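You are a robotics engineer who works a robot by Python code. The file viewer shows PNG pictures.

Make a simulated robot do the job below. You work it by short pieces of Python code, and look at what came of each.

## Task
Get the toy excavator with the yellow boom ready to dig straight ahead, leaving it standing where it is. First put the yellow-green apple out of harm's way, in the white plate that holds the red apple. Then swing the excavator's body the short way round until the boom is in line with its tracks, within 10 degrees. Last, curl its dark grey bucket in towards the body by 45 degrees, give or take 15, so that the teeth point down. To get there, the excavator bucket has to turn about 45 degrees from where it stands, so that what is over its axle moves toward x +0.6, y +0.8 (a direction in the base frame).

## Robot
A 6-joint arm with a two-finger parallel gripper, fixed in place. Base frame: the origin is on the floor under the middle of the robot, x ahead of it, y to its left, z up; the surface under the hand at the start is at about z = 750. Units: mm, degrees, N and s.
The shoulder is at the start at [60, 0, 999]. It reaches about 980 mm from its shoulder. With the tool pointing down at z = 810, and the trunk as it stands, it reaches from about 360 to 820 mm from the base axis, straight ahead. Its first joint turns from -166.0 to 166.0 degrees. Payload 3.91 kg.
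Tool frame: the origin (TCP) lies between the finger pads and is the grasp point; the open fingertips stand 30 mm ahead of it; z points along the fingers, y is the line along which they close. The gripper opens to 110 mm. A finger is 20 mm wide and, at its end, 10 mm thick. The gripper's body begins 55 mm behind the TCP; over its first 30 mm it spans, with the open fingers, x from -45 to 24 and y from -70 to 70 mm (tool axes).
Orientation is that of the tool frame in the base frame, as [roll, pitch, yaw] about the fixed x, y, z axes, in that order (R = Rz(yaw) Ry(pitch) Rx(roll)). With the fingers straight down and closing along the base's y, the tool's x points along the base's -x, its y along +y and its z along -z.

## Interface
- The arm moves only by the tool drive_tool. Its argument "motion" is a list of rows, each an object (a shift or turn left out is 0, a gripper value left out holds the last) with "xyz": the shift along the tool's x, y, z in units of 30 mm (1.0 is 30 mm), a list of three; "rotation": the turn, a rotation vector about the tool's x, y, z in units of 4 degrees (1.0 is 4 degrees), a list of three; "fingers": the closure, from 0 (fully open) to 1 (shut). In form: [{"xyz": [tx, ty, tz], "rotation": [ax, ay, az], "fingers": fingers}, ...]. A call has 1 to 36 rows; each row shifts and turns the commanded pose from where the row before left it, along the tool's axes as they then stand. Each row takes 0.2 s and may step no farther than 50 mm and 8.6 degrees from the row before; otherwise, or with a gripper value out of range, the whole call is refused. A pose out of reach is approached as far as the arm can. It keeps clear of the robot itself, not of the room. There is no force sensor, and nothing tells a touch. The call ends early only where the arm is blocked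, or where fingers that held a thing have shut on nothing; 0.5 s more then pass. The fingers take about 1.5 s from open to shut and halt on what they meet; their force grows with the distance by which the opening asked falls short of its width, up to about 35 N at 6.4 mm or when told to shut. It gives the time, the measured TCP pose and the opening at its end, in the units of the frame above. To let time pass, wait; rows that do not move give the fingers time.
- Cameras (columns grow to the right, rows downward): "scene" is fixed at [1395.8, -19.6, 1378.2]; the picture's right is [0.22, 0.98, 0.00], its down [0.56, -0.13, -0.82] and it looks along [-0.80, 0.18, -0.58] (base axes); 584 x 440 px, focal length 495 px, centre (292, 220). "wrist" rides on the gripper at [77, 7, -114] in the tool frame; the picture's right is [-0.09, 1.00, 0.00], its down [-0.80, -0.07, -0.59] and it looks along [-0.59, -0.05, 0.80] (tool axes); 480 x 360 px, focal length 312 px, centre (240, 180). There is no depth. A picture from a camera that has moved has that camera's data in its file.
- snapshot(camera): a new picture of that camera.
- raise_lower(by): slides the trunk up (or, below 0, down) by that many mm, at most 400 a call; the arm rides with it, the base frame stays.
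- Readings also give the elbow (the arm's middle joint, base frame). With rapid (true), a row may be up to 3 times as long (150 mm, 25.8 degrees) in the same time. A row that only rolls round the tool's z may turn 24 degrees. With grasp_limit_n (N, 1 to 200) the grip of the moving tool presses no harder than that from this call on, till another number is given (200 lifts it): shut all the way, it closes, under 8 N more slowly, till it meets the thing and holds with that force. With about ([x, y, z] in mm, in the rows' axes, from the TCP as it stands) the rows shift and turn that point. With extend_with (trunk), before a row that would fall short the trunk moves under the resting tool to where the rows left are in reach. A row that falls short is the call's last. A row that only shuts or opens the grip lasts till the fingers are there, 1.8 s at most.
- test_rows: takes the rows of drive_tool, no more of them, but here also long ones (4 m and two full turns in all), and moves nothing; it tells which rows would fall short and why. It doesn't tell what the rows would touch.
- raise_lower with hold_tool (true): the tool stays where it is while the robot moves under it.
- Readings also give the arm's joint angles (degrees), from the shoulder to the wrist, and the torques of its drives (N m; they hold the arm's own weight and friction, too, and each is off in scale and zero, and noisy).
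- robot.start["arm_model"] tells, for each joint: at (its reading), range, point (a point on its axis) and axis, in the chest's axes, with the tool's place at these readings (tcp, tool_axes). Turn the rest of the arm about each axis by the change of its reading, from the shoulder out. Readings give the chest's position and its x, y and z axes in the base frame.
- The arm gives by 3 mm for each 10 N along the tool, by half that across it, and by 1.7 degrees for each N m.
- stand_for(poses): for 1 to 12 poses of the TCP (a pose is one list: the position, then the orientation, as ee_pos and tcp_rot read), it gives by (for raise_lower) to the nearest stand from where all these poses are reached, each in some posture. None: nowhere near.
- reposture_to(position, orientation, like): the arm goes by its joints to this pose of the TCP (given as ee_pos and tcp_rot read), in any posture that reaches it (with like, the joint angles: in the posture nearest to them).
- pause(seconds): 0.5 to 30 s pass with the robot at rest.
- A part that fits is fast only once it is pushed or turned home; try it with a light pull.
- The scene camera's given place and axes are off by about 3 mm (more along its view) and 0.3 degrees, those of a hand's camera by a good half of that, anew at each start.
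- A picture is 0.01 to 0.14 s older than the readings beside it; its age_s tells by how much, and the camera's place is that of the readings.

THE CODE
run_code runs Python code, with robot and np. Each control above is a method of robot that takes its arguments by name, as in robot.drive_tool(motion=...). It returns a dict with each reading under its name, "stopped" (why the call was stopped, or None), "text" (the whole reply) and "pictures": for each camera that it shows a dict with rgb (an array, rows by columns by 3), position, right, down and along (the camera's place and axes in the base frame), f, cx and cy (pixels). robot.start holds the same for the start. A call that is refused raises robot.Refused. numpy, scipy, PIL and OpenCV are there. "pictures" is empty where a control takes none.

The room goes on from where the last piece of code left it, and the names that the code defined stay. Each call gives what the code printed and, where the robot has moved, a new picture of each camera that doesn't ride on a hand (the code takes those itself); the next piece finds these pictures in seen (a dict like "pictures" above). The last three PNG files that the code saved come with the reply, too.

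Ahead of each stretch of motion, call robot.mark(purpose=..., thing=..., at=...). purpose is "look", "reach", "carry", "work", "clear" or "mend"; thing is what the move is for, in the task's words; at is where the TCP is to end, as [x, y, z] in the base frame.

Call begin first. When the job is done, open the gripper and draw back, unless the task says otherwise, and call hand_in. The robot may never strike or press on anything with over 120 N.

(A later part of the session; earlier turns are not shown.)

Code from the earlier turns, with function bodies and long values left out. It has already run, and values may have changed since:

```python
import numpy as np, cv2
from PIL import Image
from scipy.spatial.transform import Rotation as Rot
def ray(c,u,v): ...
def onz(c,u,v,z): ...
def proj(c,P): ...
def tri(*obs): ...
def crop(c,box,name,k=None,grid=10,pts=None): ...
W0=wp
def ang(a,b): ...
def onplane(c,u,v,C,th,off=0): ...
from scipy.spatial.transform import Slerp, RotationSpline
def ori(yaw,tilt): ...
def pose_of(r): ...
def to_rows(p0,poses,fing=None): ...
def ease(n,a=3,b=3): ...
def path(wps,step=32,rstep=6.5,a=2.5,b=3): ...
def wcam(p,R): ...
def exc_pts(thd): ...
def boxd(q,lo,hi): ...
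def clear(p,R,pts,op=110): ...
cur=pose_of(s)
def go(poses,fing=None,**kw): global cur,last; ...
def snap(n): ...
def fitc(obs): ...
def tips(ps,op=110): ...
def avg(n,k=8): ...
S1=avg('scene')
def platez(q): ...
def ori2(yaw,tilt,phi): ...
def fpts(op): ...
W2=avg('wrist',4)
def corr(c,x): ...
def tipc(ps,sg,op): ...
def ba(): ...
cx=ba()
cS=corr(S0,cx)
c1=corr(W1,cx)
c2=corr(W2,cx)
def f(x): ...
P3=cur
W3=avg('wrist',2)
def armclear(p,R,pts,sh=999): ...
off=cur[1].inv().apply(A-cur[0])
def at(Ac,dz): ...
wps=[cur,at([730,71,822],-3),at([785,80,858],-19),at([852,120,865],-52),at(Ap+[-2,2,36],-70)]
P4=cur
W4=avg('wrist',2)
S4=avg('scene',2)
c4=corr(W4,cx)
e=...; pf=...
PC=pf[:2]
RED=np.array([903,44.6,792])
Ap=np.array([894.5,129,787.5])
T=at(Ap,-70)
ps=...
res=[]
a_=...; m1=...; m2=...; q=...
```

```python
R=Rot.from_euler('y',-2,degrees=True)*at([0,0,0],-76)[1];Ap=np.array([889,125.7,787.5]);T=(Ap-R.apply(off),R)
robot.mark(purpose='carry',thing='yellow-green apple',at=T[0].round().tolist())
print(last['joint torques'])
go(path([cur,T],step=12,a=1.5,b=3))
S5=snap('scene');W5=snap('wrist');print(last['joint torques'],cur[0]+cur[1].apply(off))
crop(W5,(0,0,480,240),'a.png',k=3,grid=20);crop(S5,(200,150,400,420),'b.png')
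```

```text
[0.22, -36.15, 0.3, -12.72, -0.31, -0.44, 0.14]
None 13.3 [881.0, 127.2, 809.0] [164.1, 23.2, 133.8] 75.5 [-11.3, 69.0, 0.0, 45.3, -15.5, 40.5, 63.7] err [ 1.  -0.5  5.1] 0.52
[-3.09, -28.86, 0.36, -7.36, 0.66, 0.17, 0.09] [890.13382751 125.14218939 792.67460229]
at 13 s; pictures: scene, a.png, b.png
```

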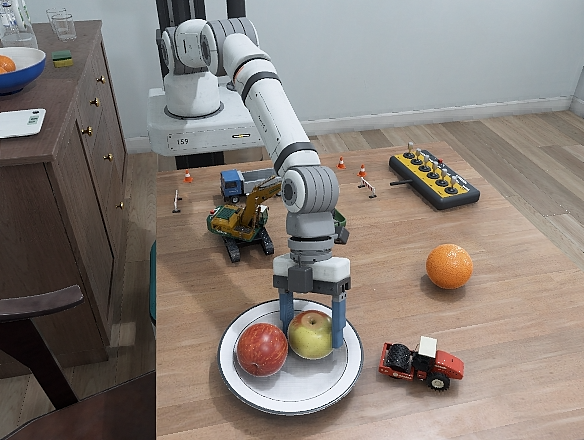

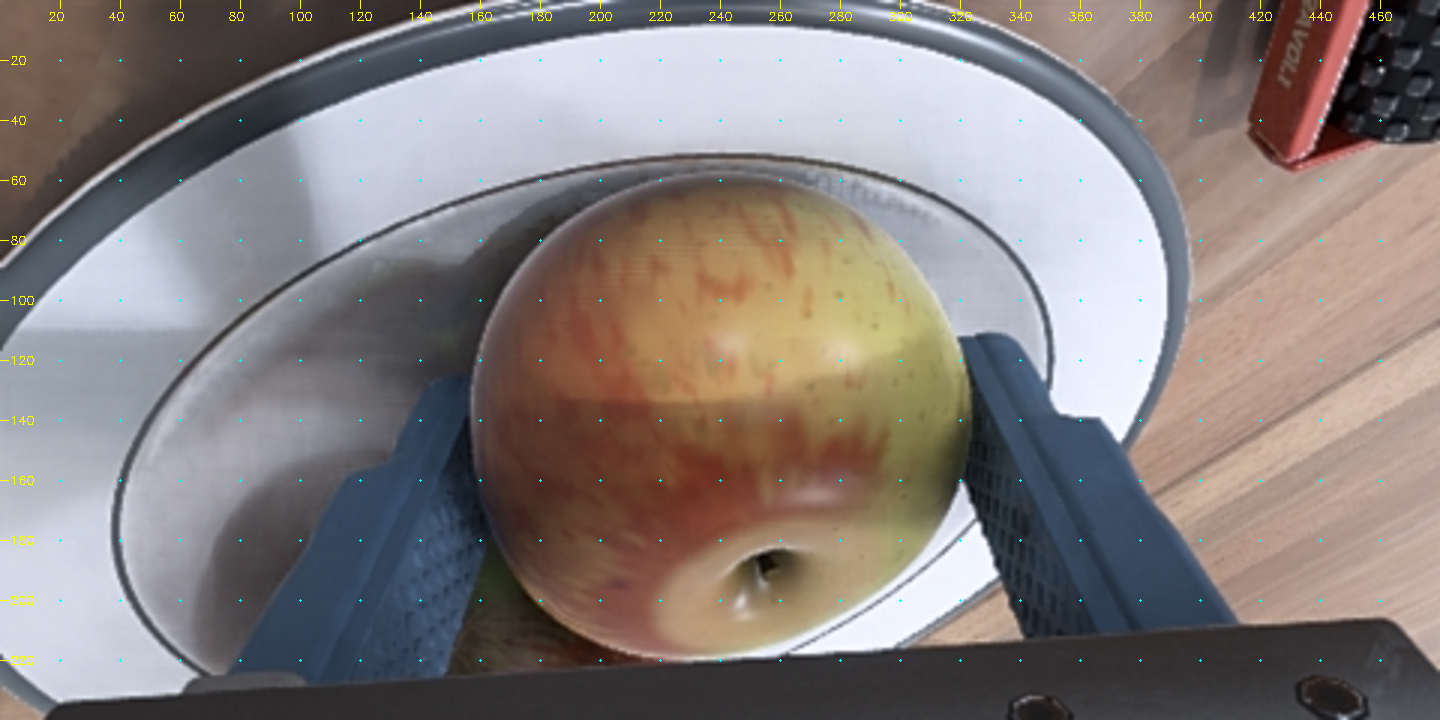

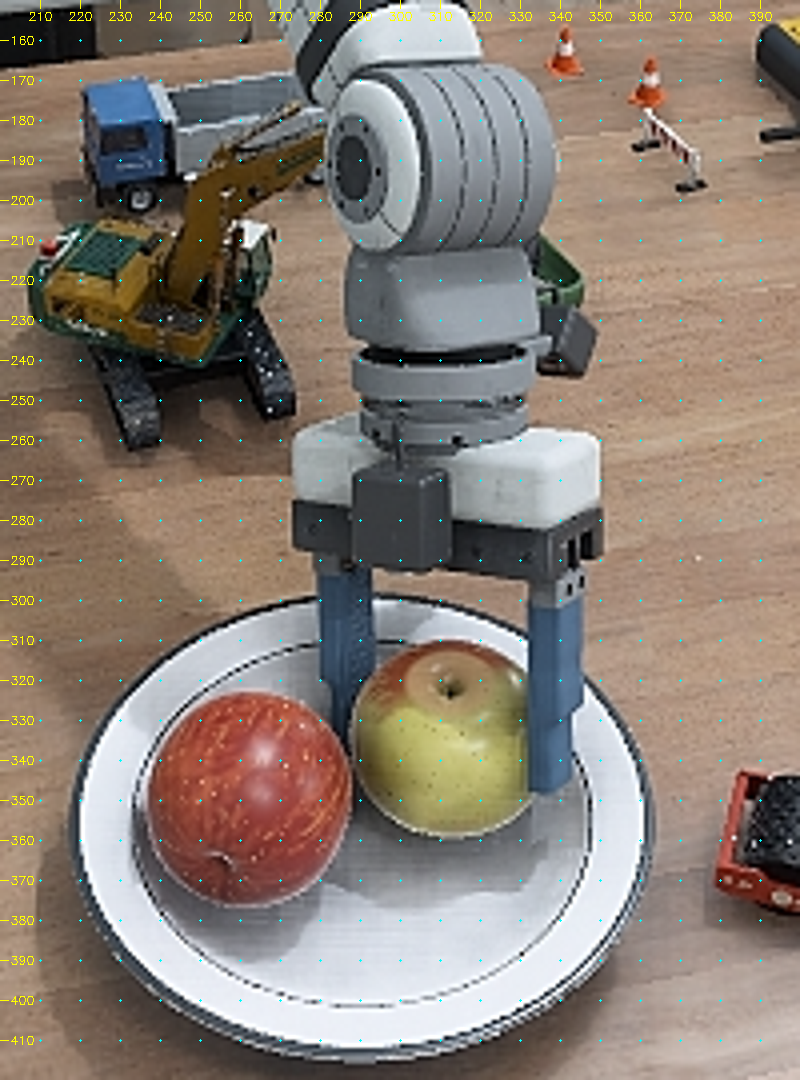

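```python
W3['pose']=P3;c3=corr(W3,cx);c0=corr(W0,cx);cS=corr(S1,cx)
crop(W2,(420,140,480,225),'a.png',k=10,grid=5);crop(W3,(385,0,455,20),'b.png',k=12,grid=5)
print('tooth R',tri((cS,330,224.3),(c2,437.5,170)))
print('stick top',tri((cS,292,165.5),(c1,302,146)))
print('cyl end',tri((cS,273,177),(c1,276.3,100.5)))
print('cyl start',tri((cS,257.5,187),(c1,248.5,51),(c0,200,204.5)))
print('pin R',tri((cS,256.5,198.5),(c1,239.7,53.3)))
print('pin L',tri((c0,206,191.7),(c1,261.5,36.3)))
def ortho(c,z,box,k=6):
    x0,x1,y0,y1=box
    X,Y=np.meshgrid(np.arange(x0,x1,1/k),np.arange(y0,y1,1/k),indexing='ij')
    uv=proj(c,np.stack([X,Y,np.full_like(X,z)],-1)).astype(np.float32)-0.5
    im=cv2.remap(c['rgb'],uv[...,0],uv[...,1],cv2.INTER_CUBIC);im=(255*(im/255.)**0.7).astype(np.uint8)
    for x in range(x0,x1,10):
        cv2.putText(im,str(x),(0,int((x-x0)*k)+4),0,0.35,(255,255,0),1)
        for y in range(y0,y1,10): cv2.circle(im,(int((y-y0)*k),int((x-x0)*k)),1,(0,255,255),-1)
    for y in range(y0,y1,10): cv2.putText(im,str(y),(int((y-y0)*k)-8,12),0,0.35,(255,255,0),1)
    return im
S5=avg('scene')
Image.fromarray(np.hstack([ortho(c0,775,(500,670,-10,140),5),ortho(corr(S5,cx),775,(500,670,-10,140),5)])).save('c.png')
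```

```text
tooth R (array([697.2, 207.6, 852.6]), [0.7, 0.7])
stick top (array([640.5, 149. , 950.8]), [0.8, 0.8])
cyl end (array([622. , 119.2, 921.4]), [1.0, 1.0])
cyl start (array([602.9,  90.8, 891.9]), [0.8, 1.4, 1.1])
pin R (array([614.7,  86.8, 874.1]), [0.2, 0.2])
pin L (array([592.9,  99.3, 878.9]), [0.4, 0.4])
at 13 s; pictures: a.png, b.png, c.png
```

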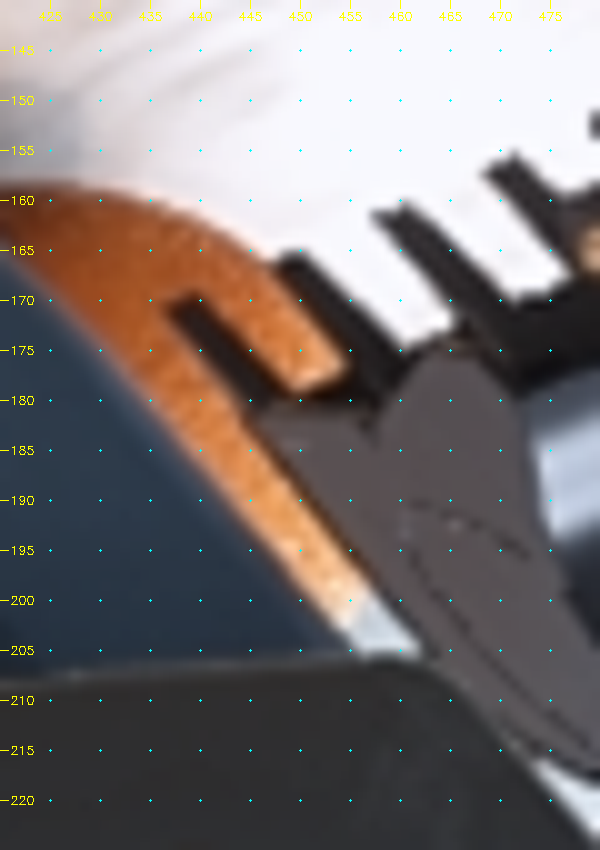

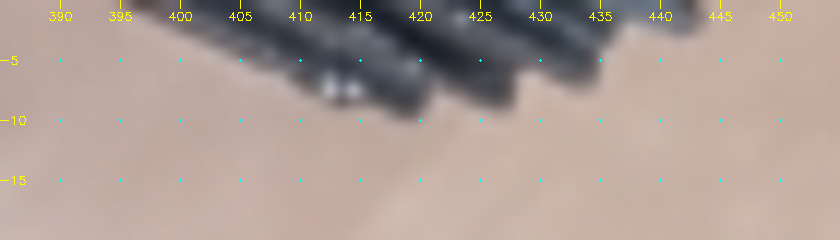

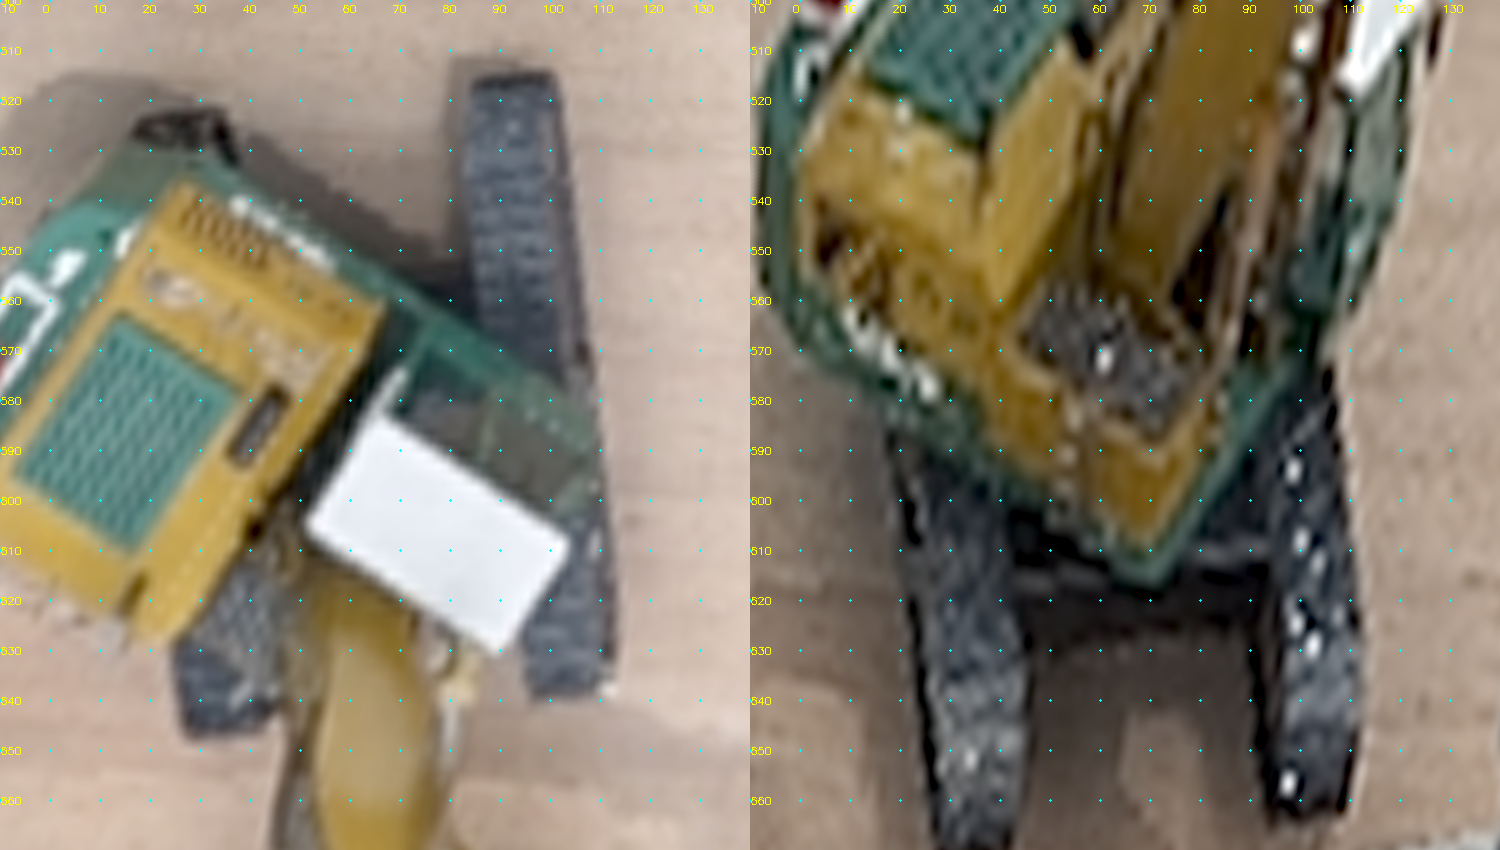

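```python
C=np.array([582,63.5,0.]);TH0=55.6
def bp(thd,r,z,o=0,Cc=None):
    th=np.radians(thd);Cc=C if Cc is None else Cc
    r,z,o=np.broadcast_arrays(r,z,o)
    return np.stack([Cc[0]+r*np.cos(th)-o*np.sin(th),Cc[1]+r*np.sin(th)+o*np.cos(th),z*1.0],-1)
def side(c,thd,o,box=(80,210,820,970),k=6,gam=0.7):
    r0,r1,z0,z1=box
    Z,Rr=np.meshgrid(np.arange(z1,z0,-1/k),np.arange(r0,r1,1/k),indexing='ij')
    uv=proj(c,bp(thd,Rr,Z,o)).astype(np.float32)-0.5
    im=cv2.remap(c['rgb'],uv[...,0],uv[...,1],cv2.INTER_CUBIC);im=(255*(im/255.)**gam).astype(np.uint8)
    for z in range(z0,z1,10):
        cv2.putText(im,str(z),(0,int((z1-z)*k)+4),0,0.35,(255,255,0),1)
        for r in range(r0,r1,10): cv2.circle(im,(int((r-r0)*k),int((z1-z)*k)),1,(0,255,255),-1)
    for r in range(r0,r1,10): cv2.putText(im,str(r),(int((r-r0)*k)-8,12),0,0.35,(255,255,0),1)
    return im
Image.fromarray(np.hstack([side(cS,TH0,-6),side(cS,TH0,-16)])).save('a.png')
Image.fromarray(np.hstack([side(c1,TH0,6),side(c1,TH0,16)])).save('b.png')
for u,v in [(437.5,170),(449,165.5),(459.2,160.8),(470,156.3),(480,151.5)]:
    P=onz(c2,u,v,852.6)-C;print(Rot.from_euler('z',-TH0,degrees=True).apply(P).round(1))
for u,v,z in [(342,135,895),(338,128,897),(324.5,110,877),(336.5,119,860)]:
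    P=onz(c1,u,v,z)-C;print(Rot.from_euler('z',-TH0,degrees=True).apply(P).round(1))
```

```text
[182.2 -14.6 852.6]
[183.1  -6.4 852.6]
[1.826e+02 6.000e-01 8.526e+02]
[182.9   8.  852.6]
[182.   14.6 852.6]
[168.9  19.8 895. ]
[155.1  21.2 897. ]
[141.9  16.8 877. ]
[176.7  18.2 860. ]
at 13 s; pictures: a.png, b.png
```

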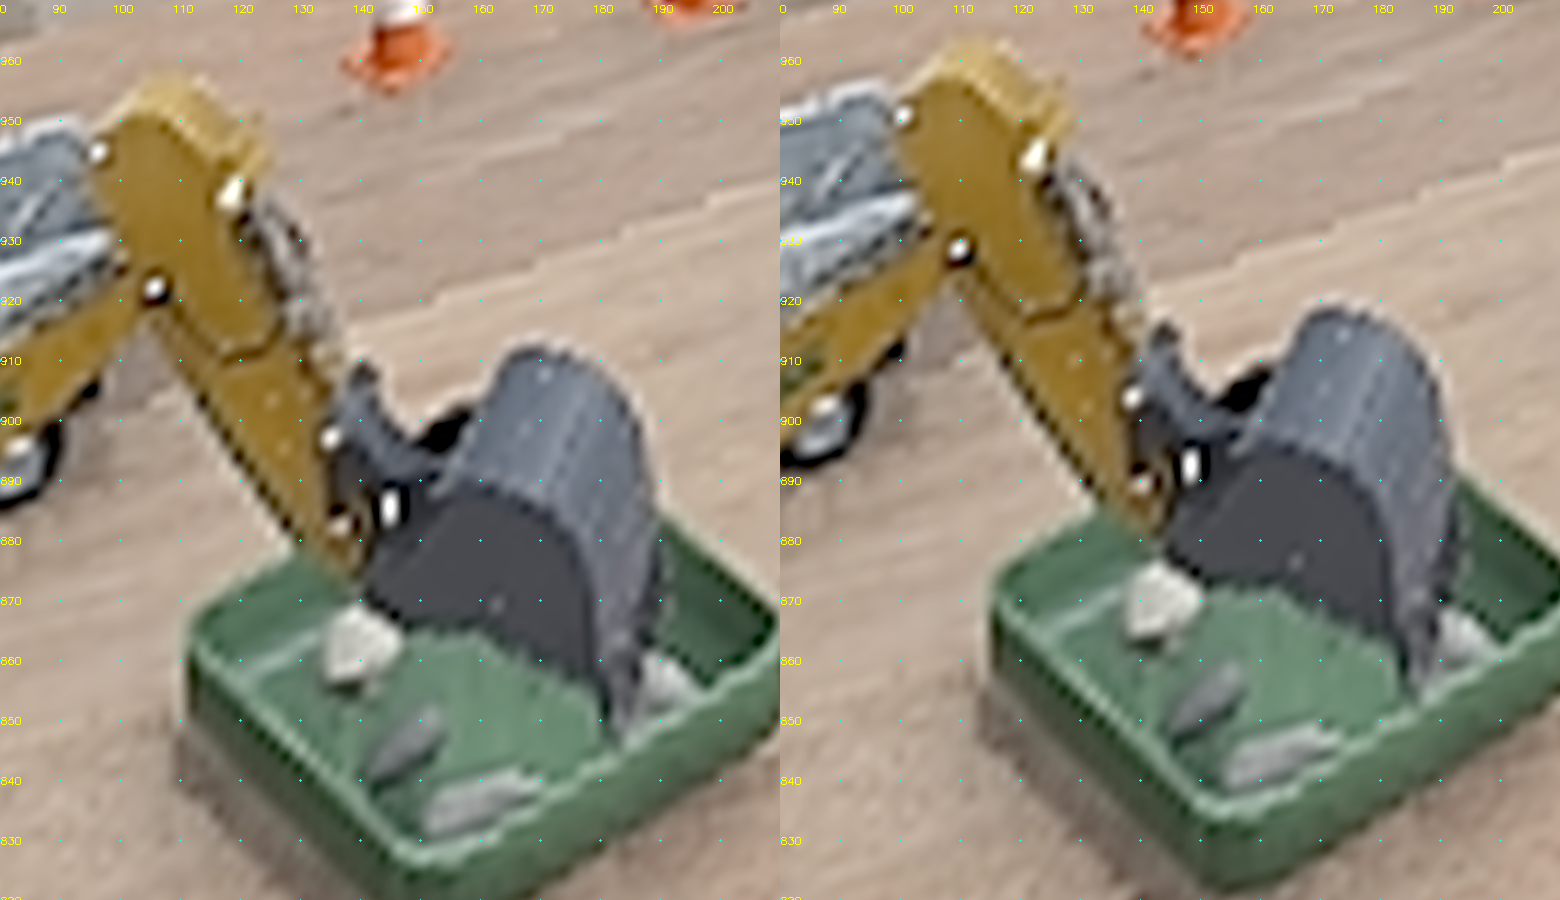

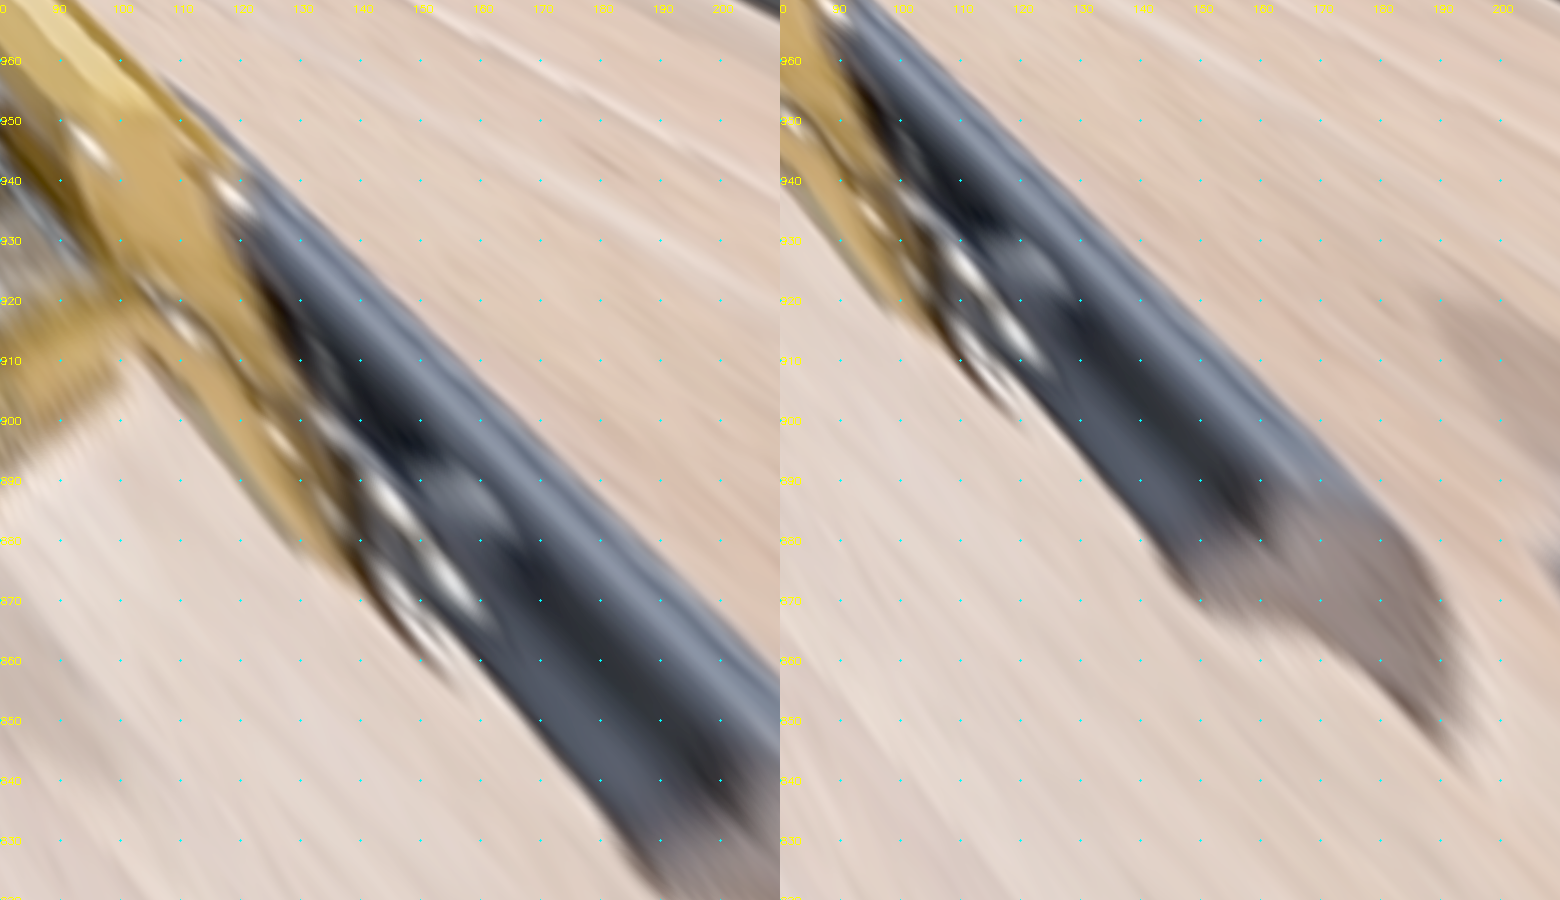

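```python
def exc_pts(thd,curl=0):
    L=[]
    def seg(a,b,w,rot=0):
        for t in np.linspace(0,1,12):
            q=np.array(a)*(1-t)+np.array(b)*t
            if rot:
                c_,s_=np.cos(np.radians(rot)),np.sin(np.radians(rot));d=q-AX;q=AX+[c_*d[0]+s_*d[1],-s_*d[0]+c_*d[1]]
            for o in (-w,0,w): L.append(bp(thd,q[0],q[1],o))
    seg((0,820),(25,890),10);seg((25,890),(96,949),7);seg((96,949),(106,952),7);seg((106,952),(120,944),7);seg((120,944),(141,906),7)
    seg((144,879),(158,897),18,curl);seg((158,897),(174,892),18,curl);seg((174,892),(182,875),18,curl);seg((182,875),(183,852),18,curl)
    seg((-70,820),(45,830),42)
    return np.array(L)
AX=np.array([137.5,882.])
def clear(p,R,pts,op=110):
    q=R.inv().apply(pts-p)
    return [round(min(boxd(q,[-10,op/2,-55],[10,op/2+16,30]),boxd(q,[-10,-op/2-16,-55],[10,-op/2,30]))),round(boxd(q,[-45,-73,-200],[24,73,-55])),round(boxd(q,[24,-25,-160],[105,35,-98]))]
def bpose(thd,r,z,t,o=0):
    R=ori(thd,t);return (bp(thd,r,z,o)-30*R.apply([0,0,1]),R)
yt=cur[1].apply([0,1,0]);up=np.array([0,0,1.])-yt*yt[2];up/=np.linalg.norm(up)
U=(cur[0]+58*up,cur[1]);PB=bpose(TH0,182,925,22)
sl=Slerp([0,1],Rot.concatenate([cur[1],PB[1]]))
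M=(np.array([775,175,975.]),sl(0.58))
ps=path([cur,U,M,PB],step=27,rstep=7.8)
for q in ps: print(q[0].round(),clear(*q,exc_pts(TH0),70),armclear(*q,exc_pts(TH0)))
GB=bpose(TH0,172,882,22);print(clear(*GB,exc_pts(TH0),48))
def curlpose(ps0,thd,a):
    th=np.radians(thd);n=np.array([-np.sin(th),np.cos(th),0]);Q=Rot.from_rotvec(n*a,degrees=True);H=bp(thd,AX[0],AX[1])
    return (H+Q.apply(ps0[0]-H),Q*ps0[1])
E=bpose(6,172,882,22)
for a in (38,40,42,44,45):
    q=curlpose(E,6,a);print(a,armclear(*q,exc_pts(6,a)),robot.test_rows(motion=to_rows(cur,[U,M,PB,GB,bpose(30,172,882,22),E,curlpose(E,6,20),q]))['text'][:100])
print(proj(cS,cur[0]+cur[1].apply([[77,7,-114],[90,20,-110],[100,20,-130],[77,20,-140]])))
```

```text
[880. 125. 817.] [158, 92, 35] [40, 740]
[878. 120. 835.] [158, 97, 43] [56, 737]
[873. 116. 859.] [156, 105, 52] [76, 733]
[867. 117. 878.] [156, 116, 55] [92, 726]
[858. 121. 898.] [155, 126, 54] [108, 717]
[847. 129. 918.] [154, 131, 52] [110, 709]
[834. 138. 936.] [145, 131, 50] [109, 700]
[820. 148. 952.] [134, 126, 51] [108, 692]
[805. 159. 964.] [122, 119, 56] [108, 683]
[790. 168. 972.] [107, 111, 62] [107, 675]
[775. 175. 975.] [93, 102, 66] [103, 666]
[759. 181. 975.] [78, 93, 69] [97, 657]
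[743. 187. 974.] [66, 83, 73] [92, 648]
[725. 192. 971.] [57, 74, 77] [85, 638]
[707. 198. 966.] [47, 65, 78] [78, 627]
[691. 201. 960.] [37, 56, 77] [71, 618]
[682. 204. 955.] [33, 50, 75] [66, 611]
[678. 204. 953.] [32, 48, 74] [64, 609]
[6, 6, 37]
38 [55, 760] every row is in reach
40 [58, 767] every row is in reach
42 [60, 774] every row is in reach
44 [59, 780] every row is in reach
45 [57, 783] every row is in reach
[[336.8256643  241.84748895]
 [347.38647831 243.57047146]
 [349.83053126 230.74744285]
 [343.99949033 226.59928393]]
at 13 s; pictures: scene
```

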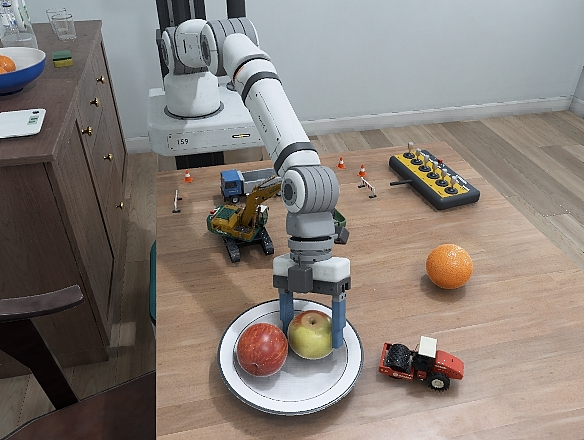

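```python
robot.mark(purpose='clear',thing='yellow-green apple',at=U[0].round().tolist())
c_=(cur[0]+2*up,cur[1])
ps=[c_,c_]+path([c_,U],step=20,a=2.5,b=1.5)
go(ps,fing=0.22)
S6=snap('scene')
robot.mark(purpose='reach',thing='excavator bucket',at=GB[0].round().tolist())
ps=path([cur,M,PB],step=27,rstep=7.8,a=1.5)
print(np.array([clear(*q,exc_pts(TH0),86) for q in ps]).min(0),min(np.linalg.norm(q[0]+q[1].apply(fpts(86))-[890,125,792],axis=1).min()-39 for q in ps))
go(ps,fing=[0.22]*5+[0.5]*(len(ps)-5))
P7=cur;W7=avg('wrist',3);S7=avg('scene',4);W7['pose']=P7;c7=corr(W7,cx)
crop(c7,(0,0,480,240),'a.png',k=3,grid=20,pts=exc_pts(TH0)[36:-36:4]);crop(corr(S7,cx),(200,100,400,420),'b.png',pts=tips(cur,last['opening']))
```

```text
None 15.1 [870.0, 117.1, 860.1] [164.4, 22.9, 133.8] 85.5 [-10.6, 62.9, 0.0, 49.4, -14.1, 42.7, 61.8] err [-1.7  1.1 -5. ] 0.42
[37 48 47] 27.657798228449423
None 18.7 [677.9, 204.9, 954.8] [179.8, 21.6, -124.4] 55.2 [-13.8, 34.6, 0.0, 87.2, 21.1, 43.7, -55.2] err [-0.6  0.5  2. ] 0.45
at 19 s; pictures: scene, a.png, b.png
```

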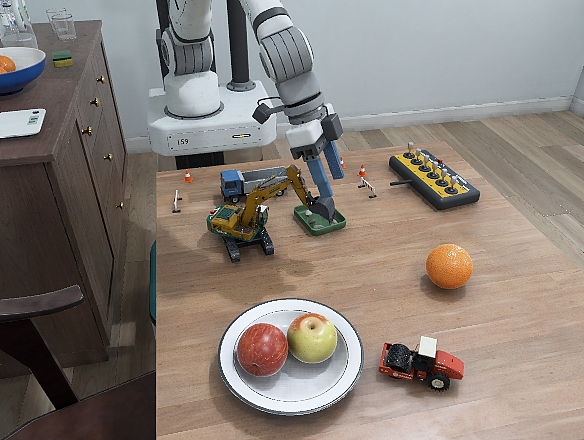

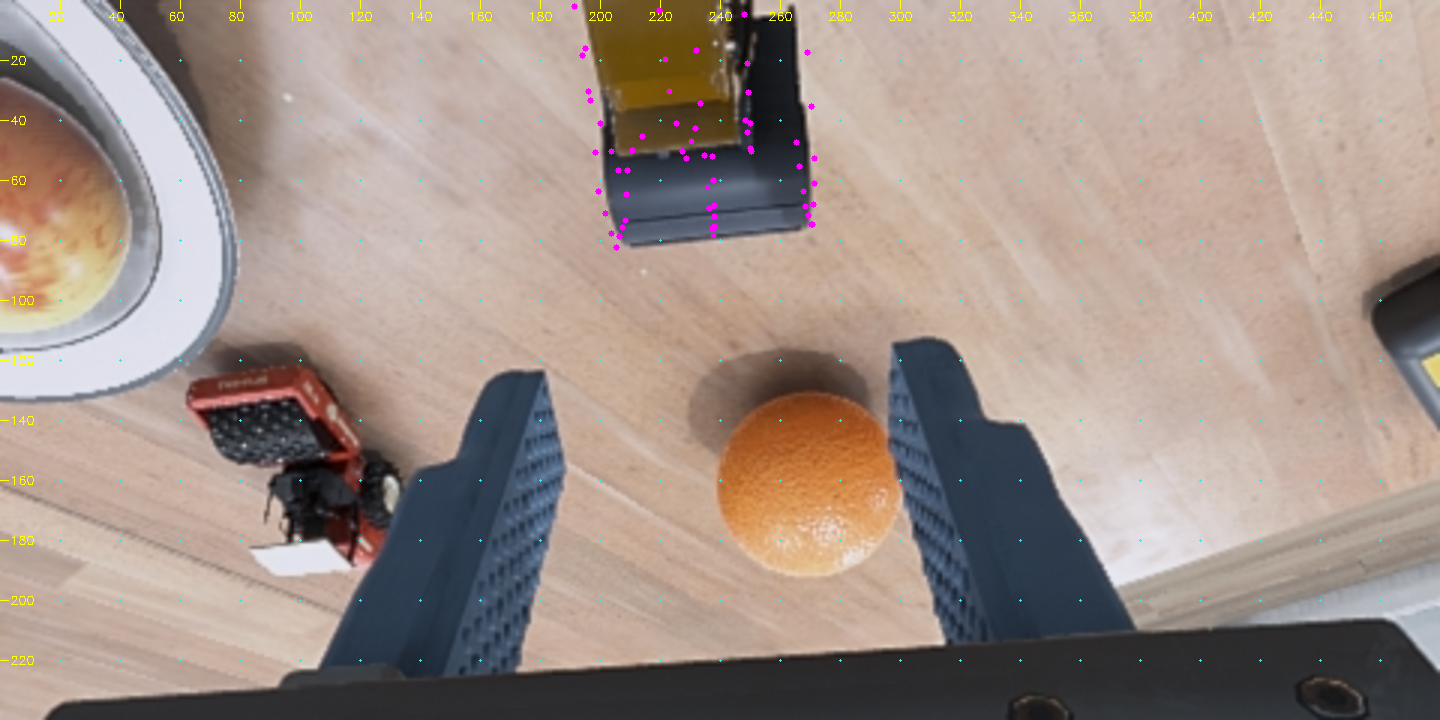

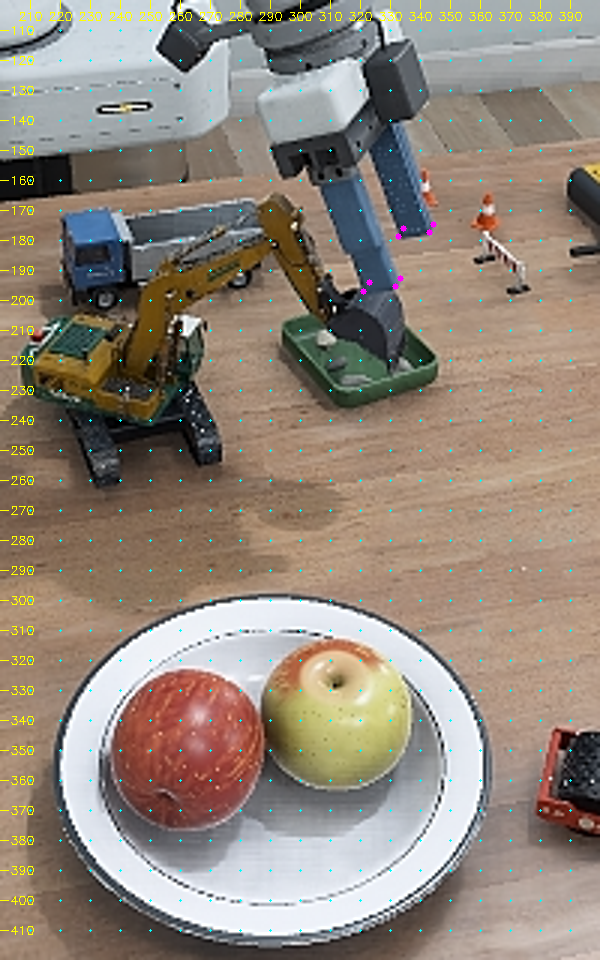

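```python
cS7=corr(S7,cx)
B=[cur[0]+cur[1].apply([x,y,z]) for x in(-24,24) for y in(-60,) for z in(-55,-80)]+[cur[0]+cur[1].apply([-24,60,-55])]
crop(cS7,(245,95,360,235),'a.png',pts=B)
crop(c7,(180,0,300,100),'b.png')
def loc(P,thd=TH0): return Rot.from_euler('z',-thd,degrees=True).apply(np.array(P)-C).round(1)
print(loc(onz(c7,205.5,52,944)),loc(onz(c7,246,47.5,944)),loc(onz(c7,208,82,882)),loc(onz(c7,269,76,882)),loc(onz(c7,201.3,55,897)),loc(onz(c7,270,52,897)))
print(loc(tri((cS,298.5,173.3),(c7,205.5,52),(c1,304.5,153))[0]))
```

```text
[118.3  -6.9 944. ] [118.1   5.7 944. ] [182.3 -18.2 882. ] [181.9  17.8 882. ] [153.  -16.2 897. ] [154.9  17.1 897. ]
[119.6  -6.7 942.4]
at 19 s; pictures: a.png, b.png
```

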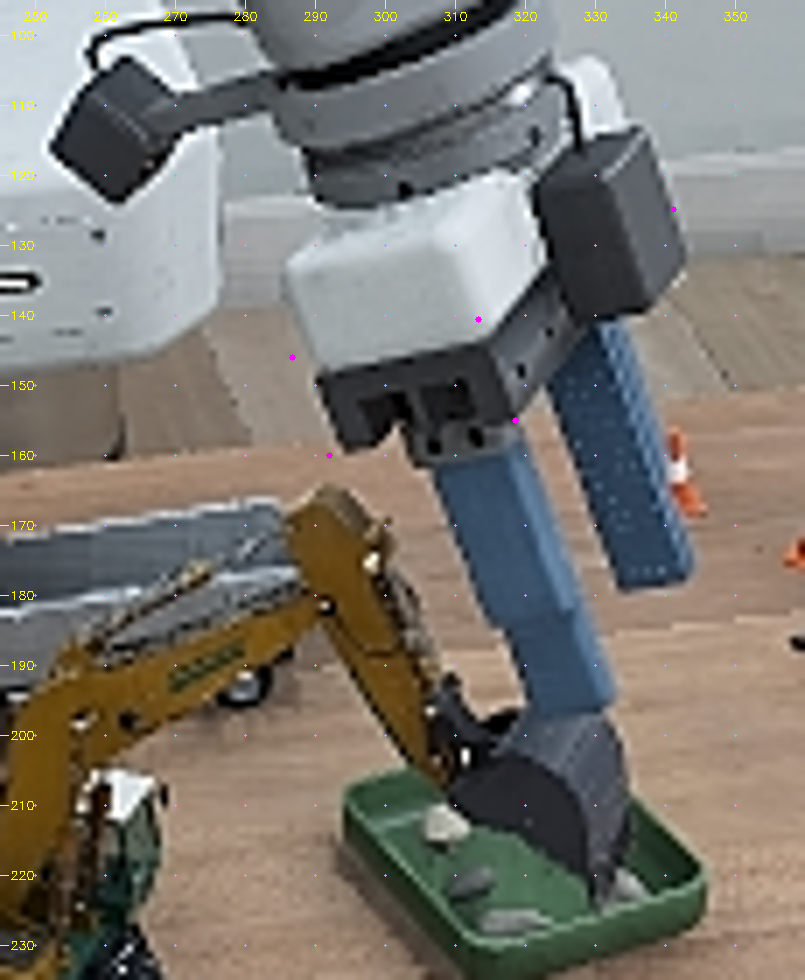

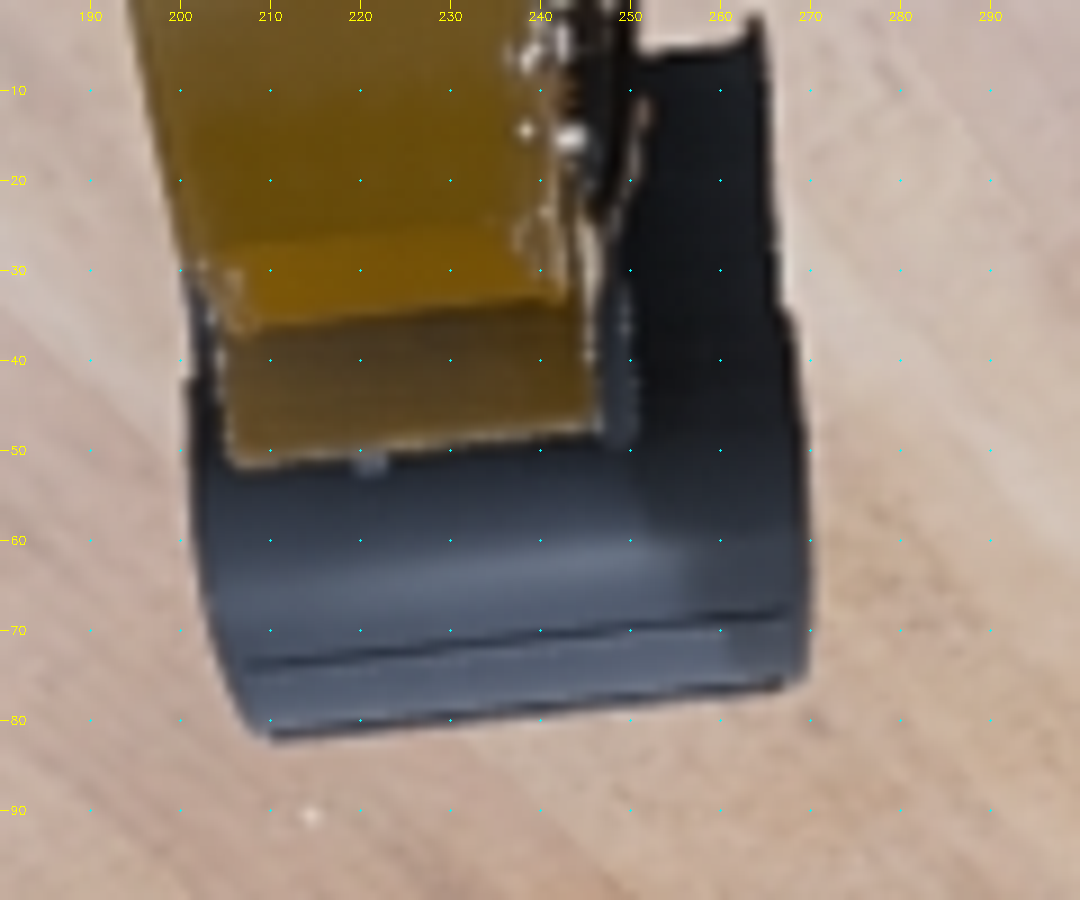

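```python
TT=23;FR,FZ=172.5,882
GB=bpose(TH0,FR,FZ,TT);print(clear(*GB,exc_pts(TH0),42))
robot.mark(purpose='reach',thing='excavator bucket',at=GB[0].round().tolist())
go(path([cur,GB],step=14,a=1.5,b=2.5),fing=0.62)
def look(box=(195,120,365,290)):
    W=avg('wrist',3);S=avg('scene',4);W['pose']=cur;w=corr(W,cx);s_=corr(S,cx)
    crop(w,(100,0,380,240),'a.png',k=4,grid=20);crop(s_,box,'b.png');return w,s_
c8,s8=look();P8=cur
print(loc(cur[0]+cur[1].apply([0,0,30])),clear(*cur,exc_pts(TH0),42))
```

```text
[3, 5, 36]
None 20.3 [674.4, 195.7, 907.2] [-179.7, 23.5, -124.3] 41.5 [-12.8, 36.6, 0.0, 92.1, 26.8, 36.6, -62.4] err [ 1.6 -0.5 -2.4] 0.57
[173.2  -1.7 879.7] [1, 2, 34]
at 20 s; pictures: scene, a.png, b.png
```

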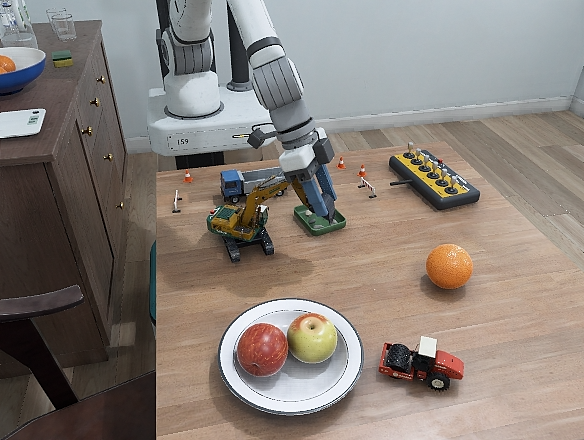

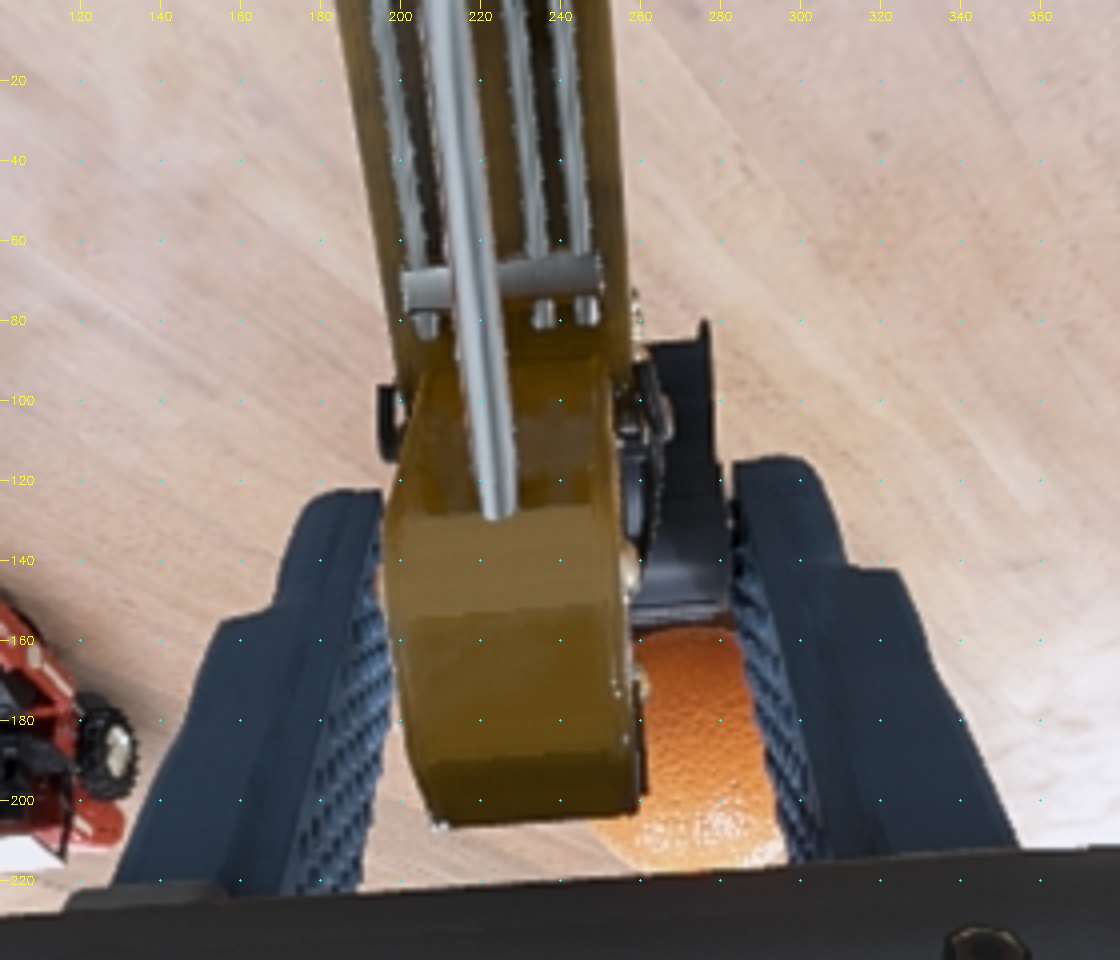

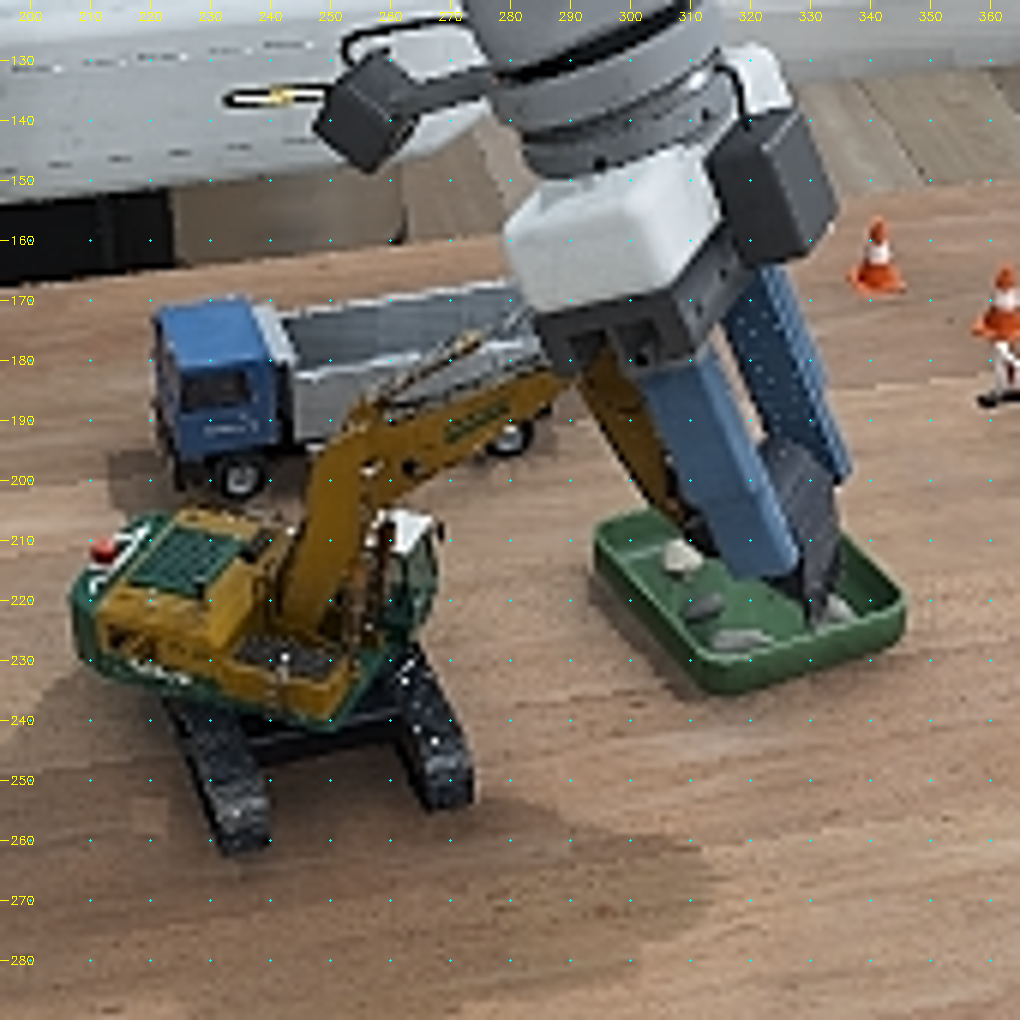

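```python
def goc(poses,fing=None,**kw):
    global cur,last,cmd
    r=robot.drive_tool(motion=to_rows(cmd,poses,fing),**kw)
    last=r;cur=pose_of(r);cmd=poses[-1]
    print(r['stopped'],r['clock'],r['ee_pos'],r['tcp_rot'],r['opening'],r['joint angles'],r['joint torques'],r['chest position'],'err',(cur[0]-poses[-1][0]).round(1),np.degrees((cur[1].inv()*poses[-1][1]).magnitude()).round(2))
    return r
cmd=cur
E=bpose(6,FR,FZ,TT)
robot.mark(purpose='work',thing="excavator's body",at=E[0].round().tolist())
ths=TH0-0.5+(38-TH0+0.5)*ease(7,2.5,1.5)
goc([bpose(t,FR,FZ,TT) for t in ths])
c9,s9=look();P9=cur
```

```text
None 22.1 [708.6, 162.4, 911.2] [179.8, 22.8, -141.9] 41.8 [-10.9, 38.3, 0.0, 88.3, 18.6, 34.3, -40.8] [0.67, -26.32, 0.35, -10.09, 0.01, -0.26, 0.14] [-0.6, 0.6, 999.5] err [-0.1 -0.1  1.6] 0.32
at 22 s; pictures: scene, a.png, b.png
```

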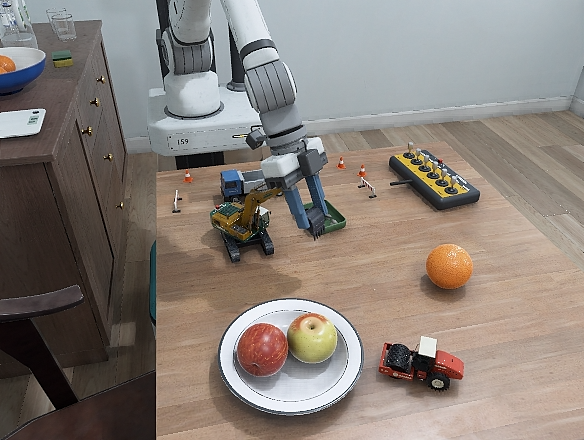

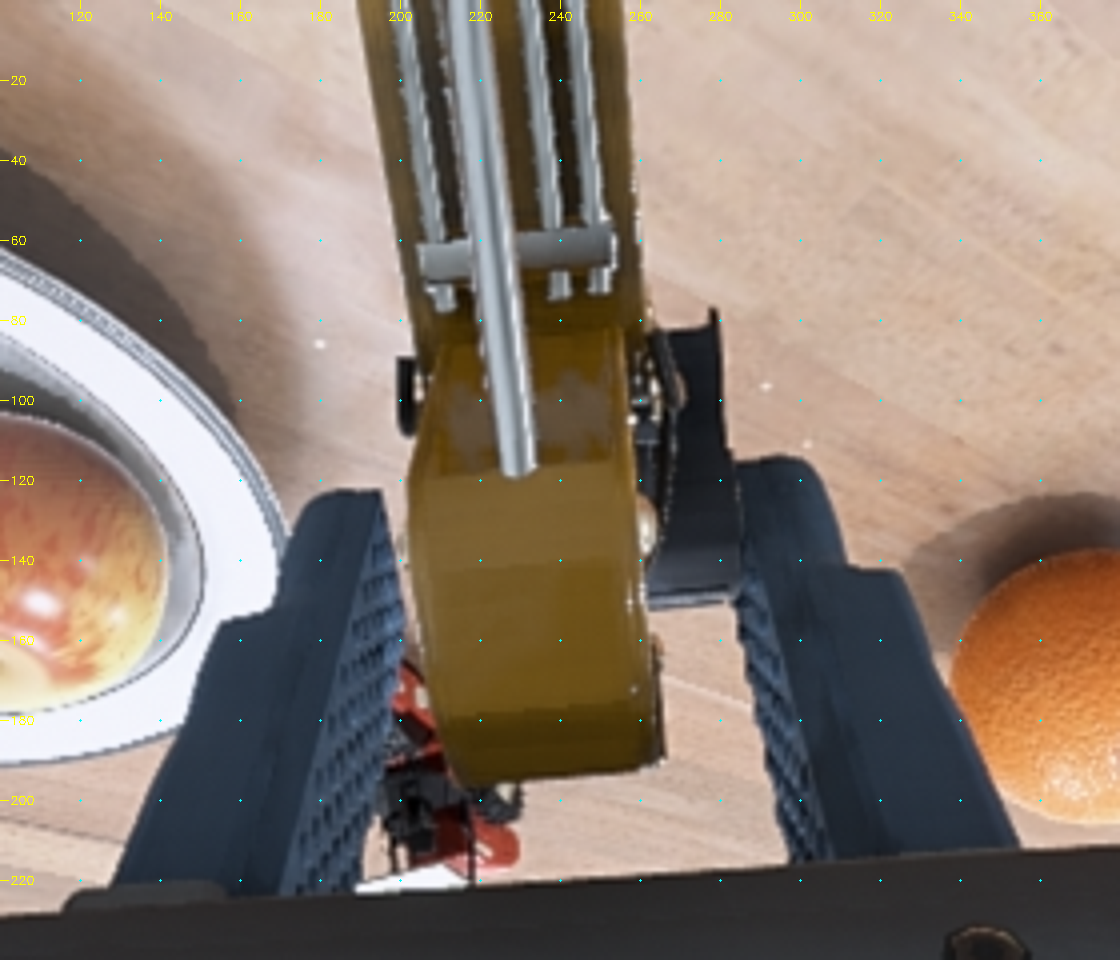

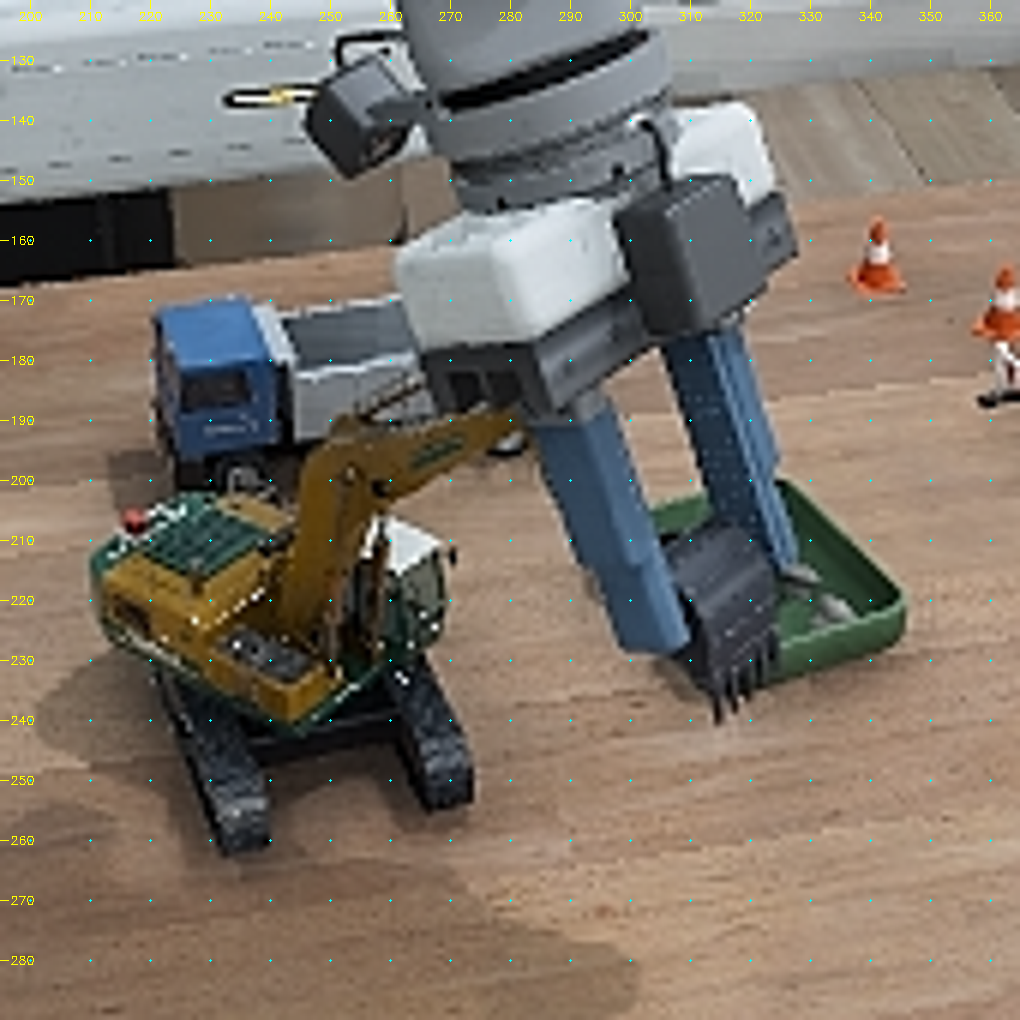

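```python
e_=ease(11,2,2.5)
goc([bpose(38+(5.9-38)*x,FR-0.5*x,FZ-1.5*x,TT) for x in e_])
c10,s10=look((180,120,350,290));P10=cur
print(loc(cur[0]+cur[1].apply([0,0,30]),5.9))
Image.fromarray(np.hstack([ortho(corr(S5,cx),775,(500,670,-10,140),5),ortho(s10,775,(500,670,-10,140),5)])).save('c.png')
```

```text
None 24.7 [741.0, 78.3, 908.9] [-179.9, 22.7, -174.0] 41.2 [-6.8, 39.7, 0.0, 86.0, -0.6, 31.5, 1.3] [0.51, -26.17, 0.47, -10.91, -0.03, -0.23, 0.18] [-0.6, 0.7, 999.5] err [-0.4 -1.7  0.8] 0.32
[171.3  -1.7 881.2]
at 25 s; pictures: scene, a.png, b.png, c.png
```

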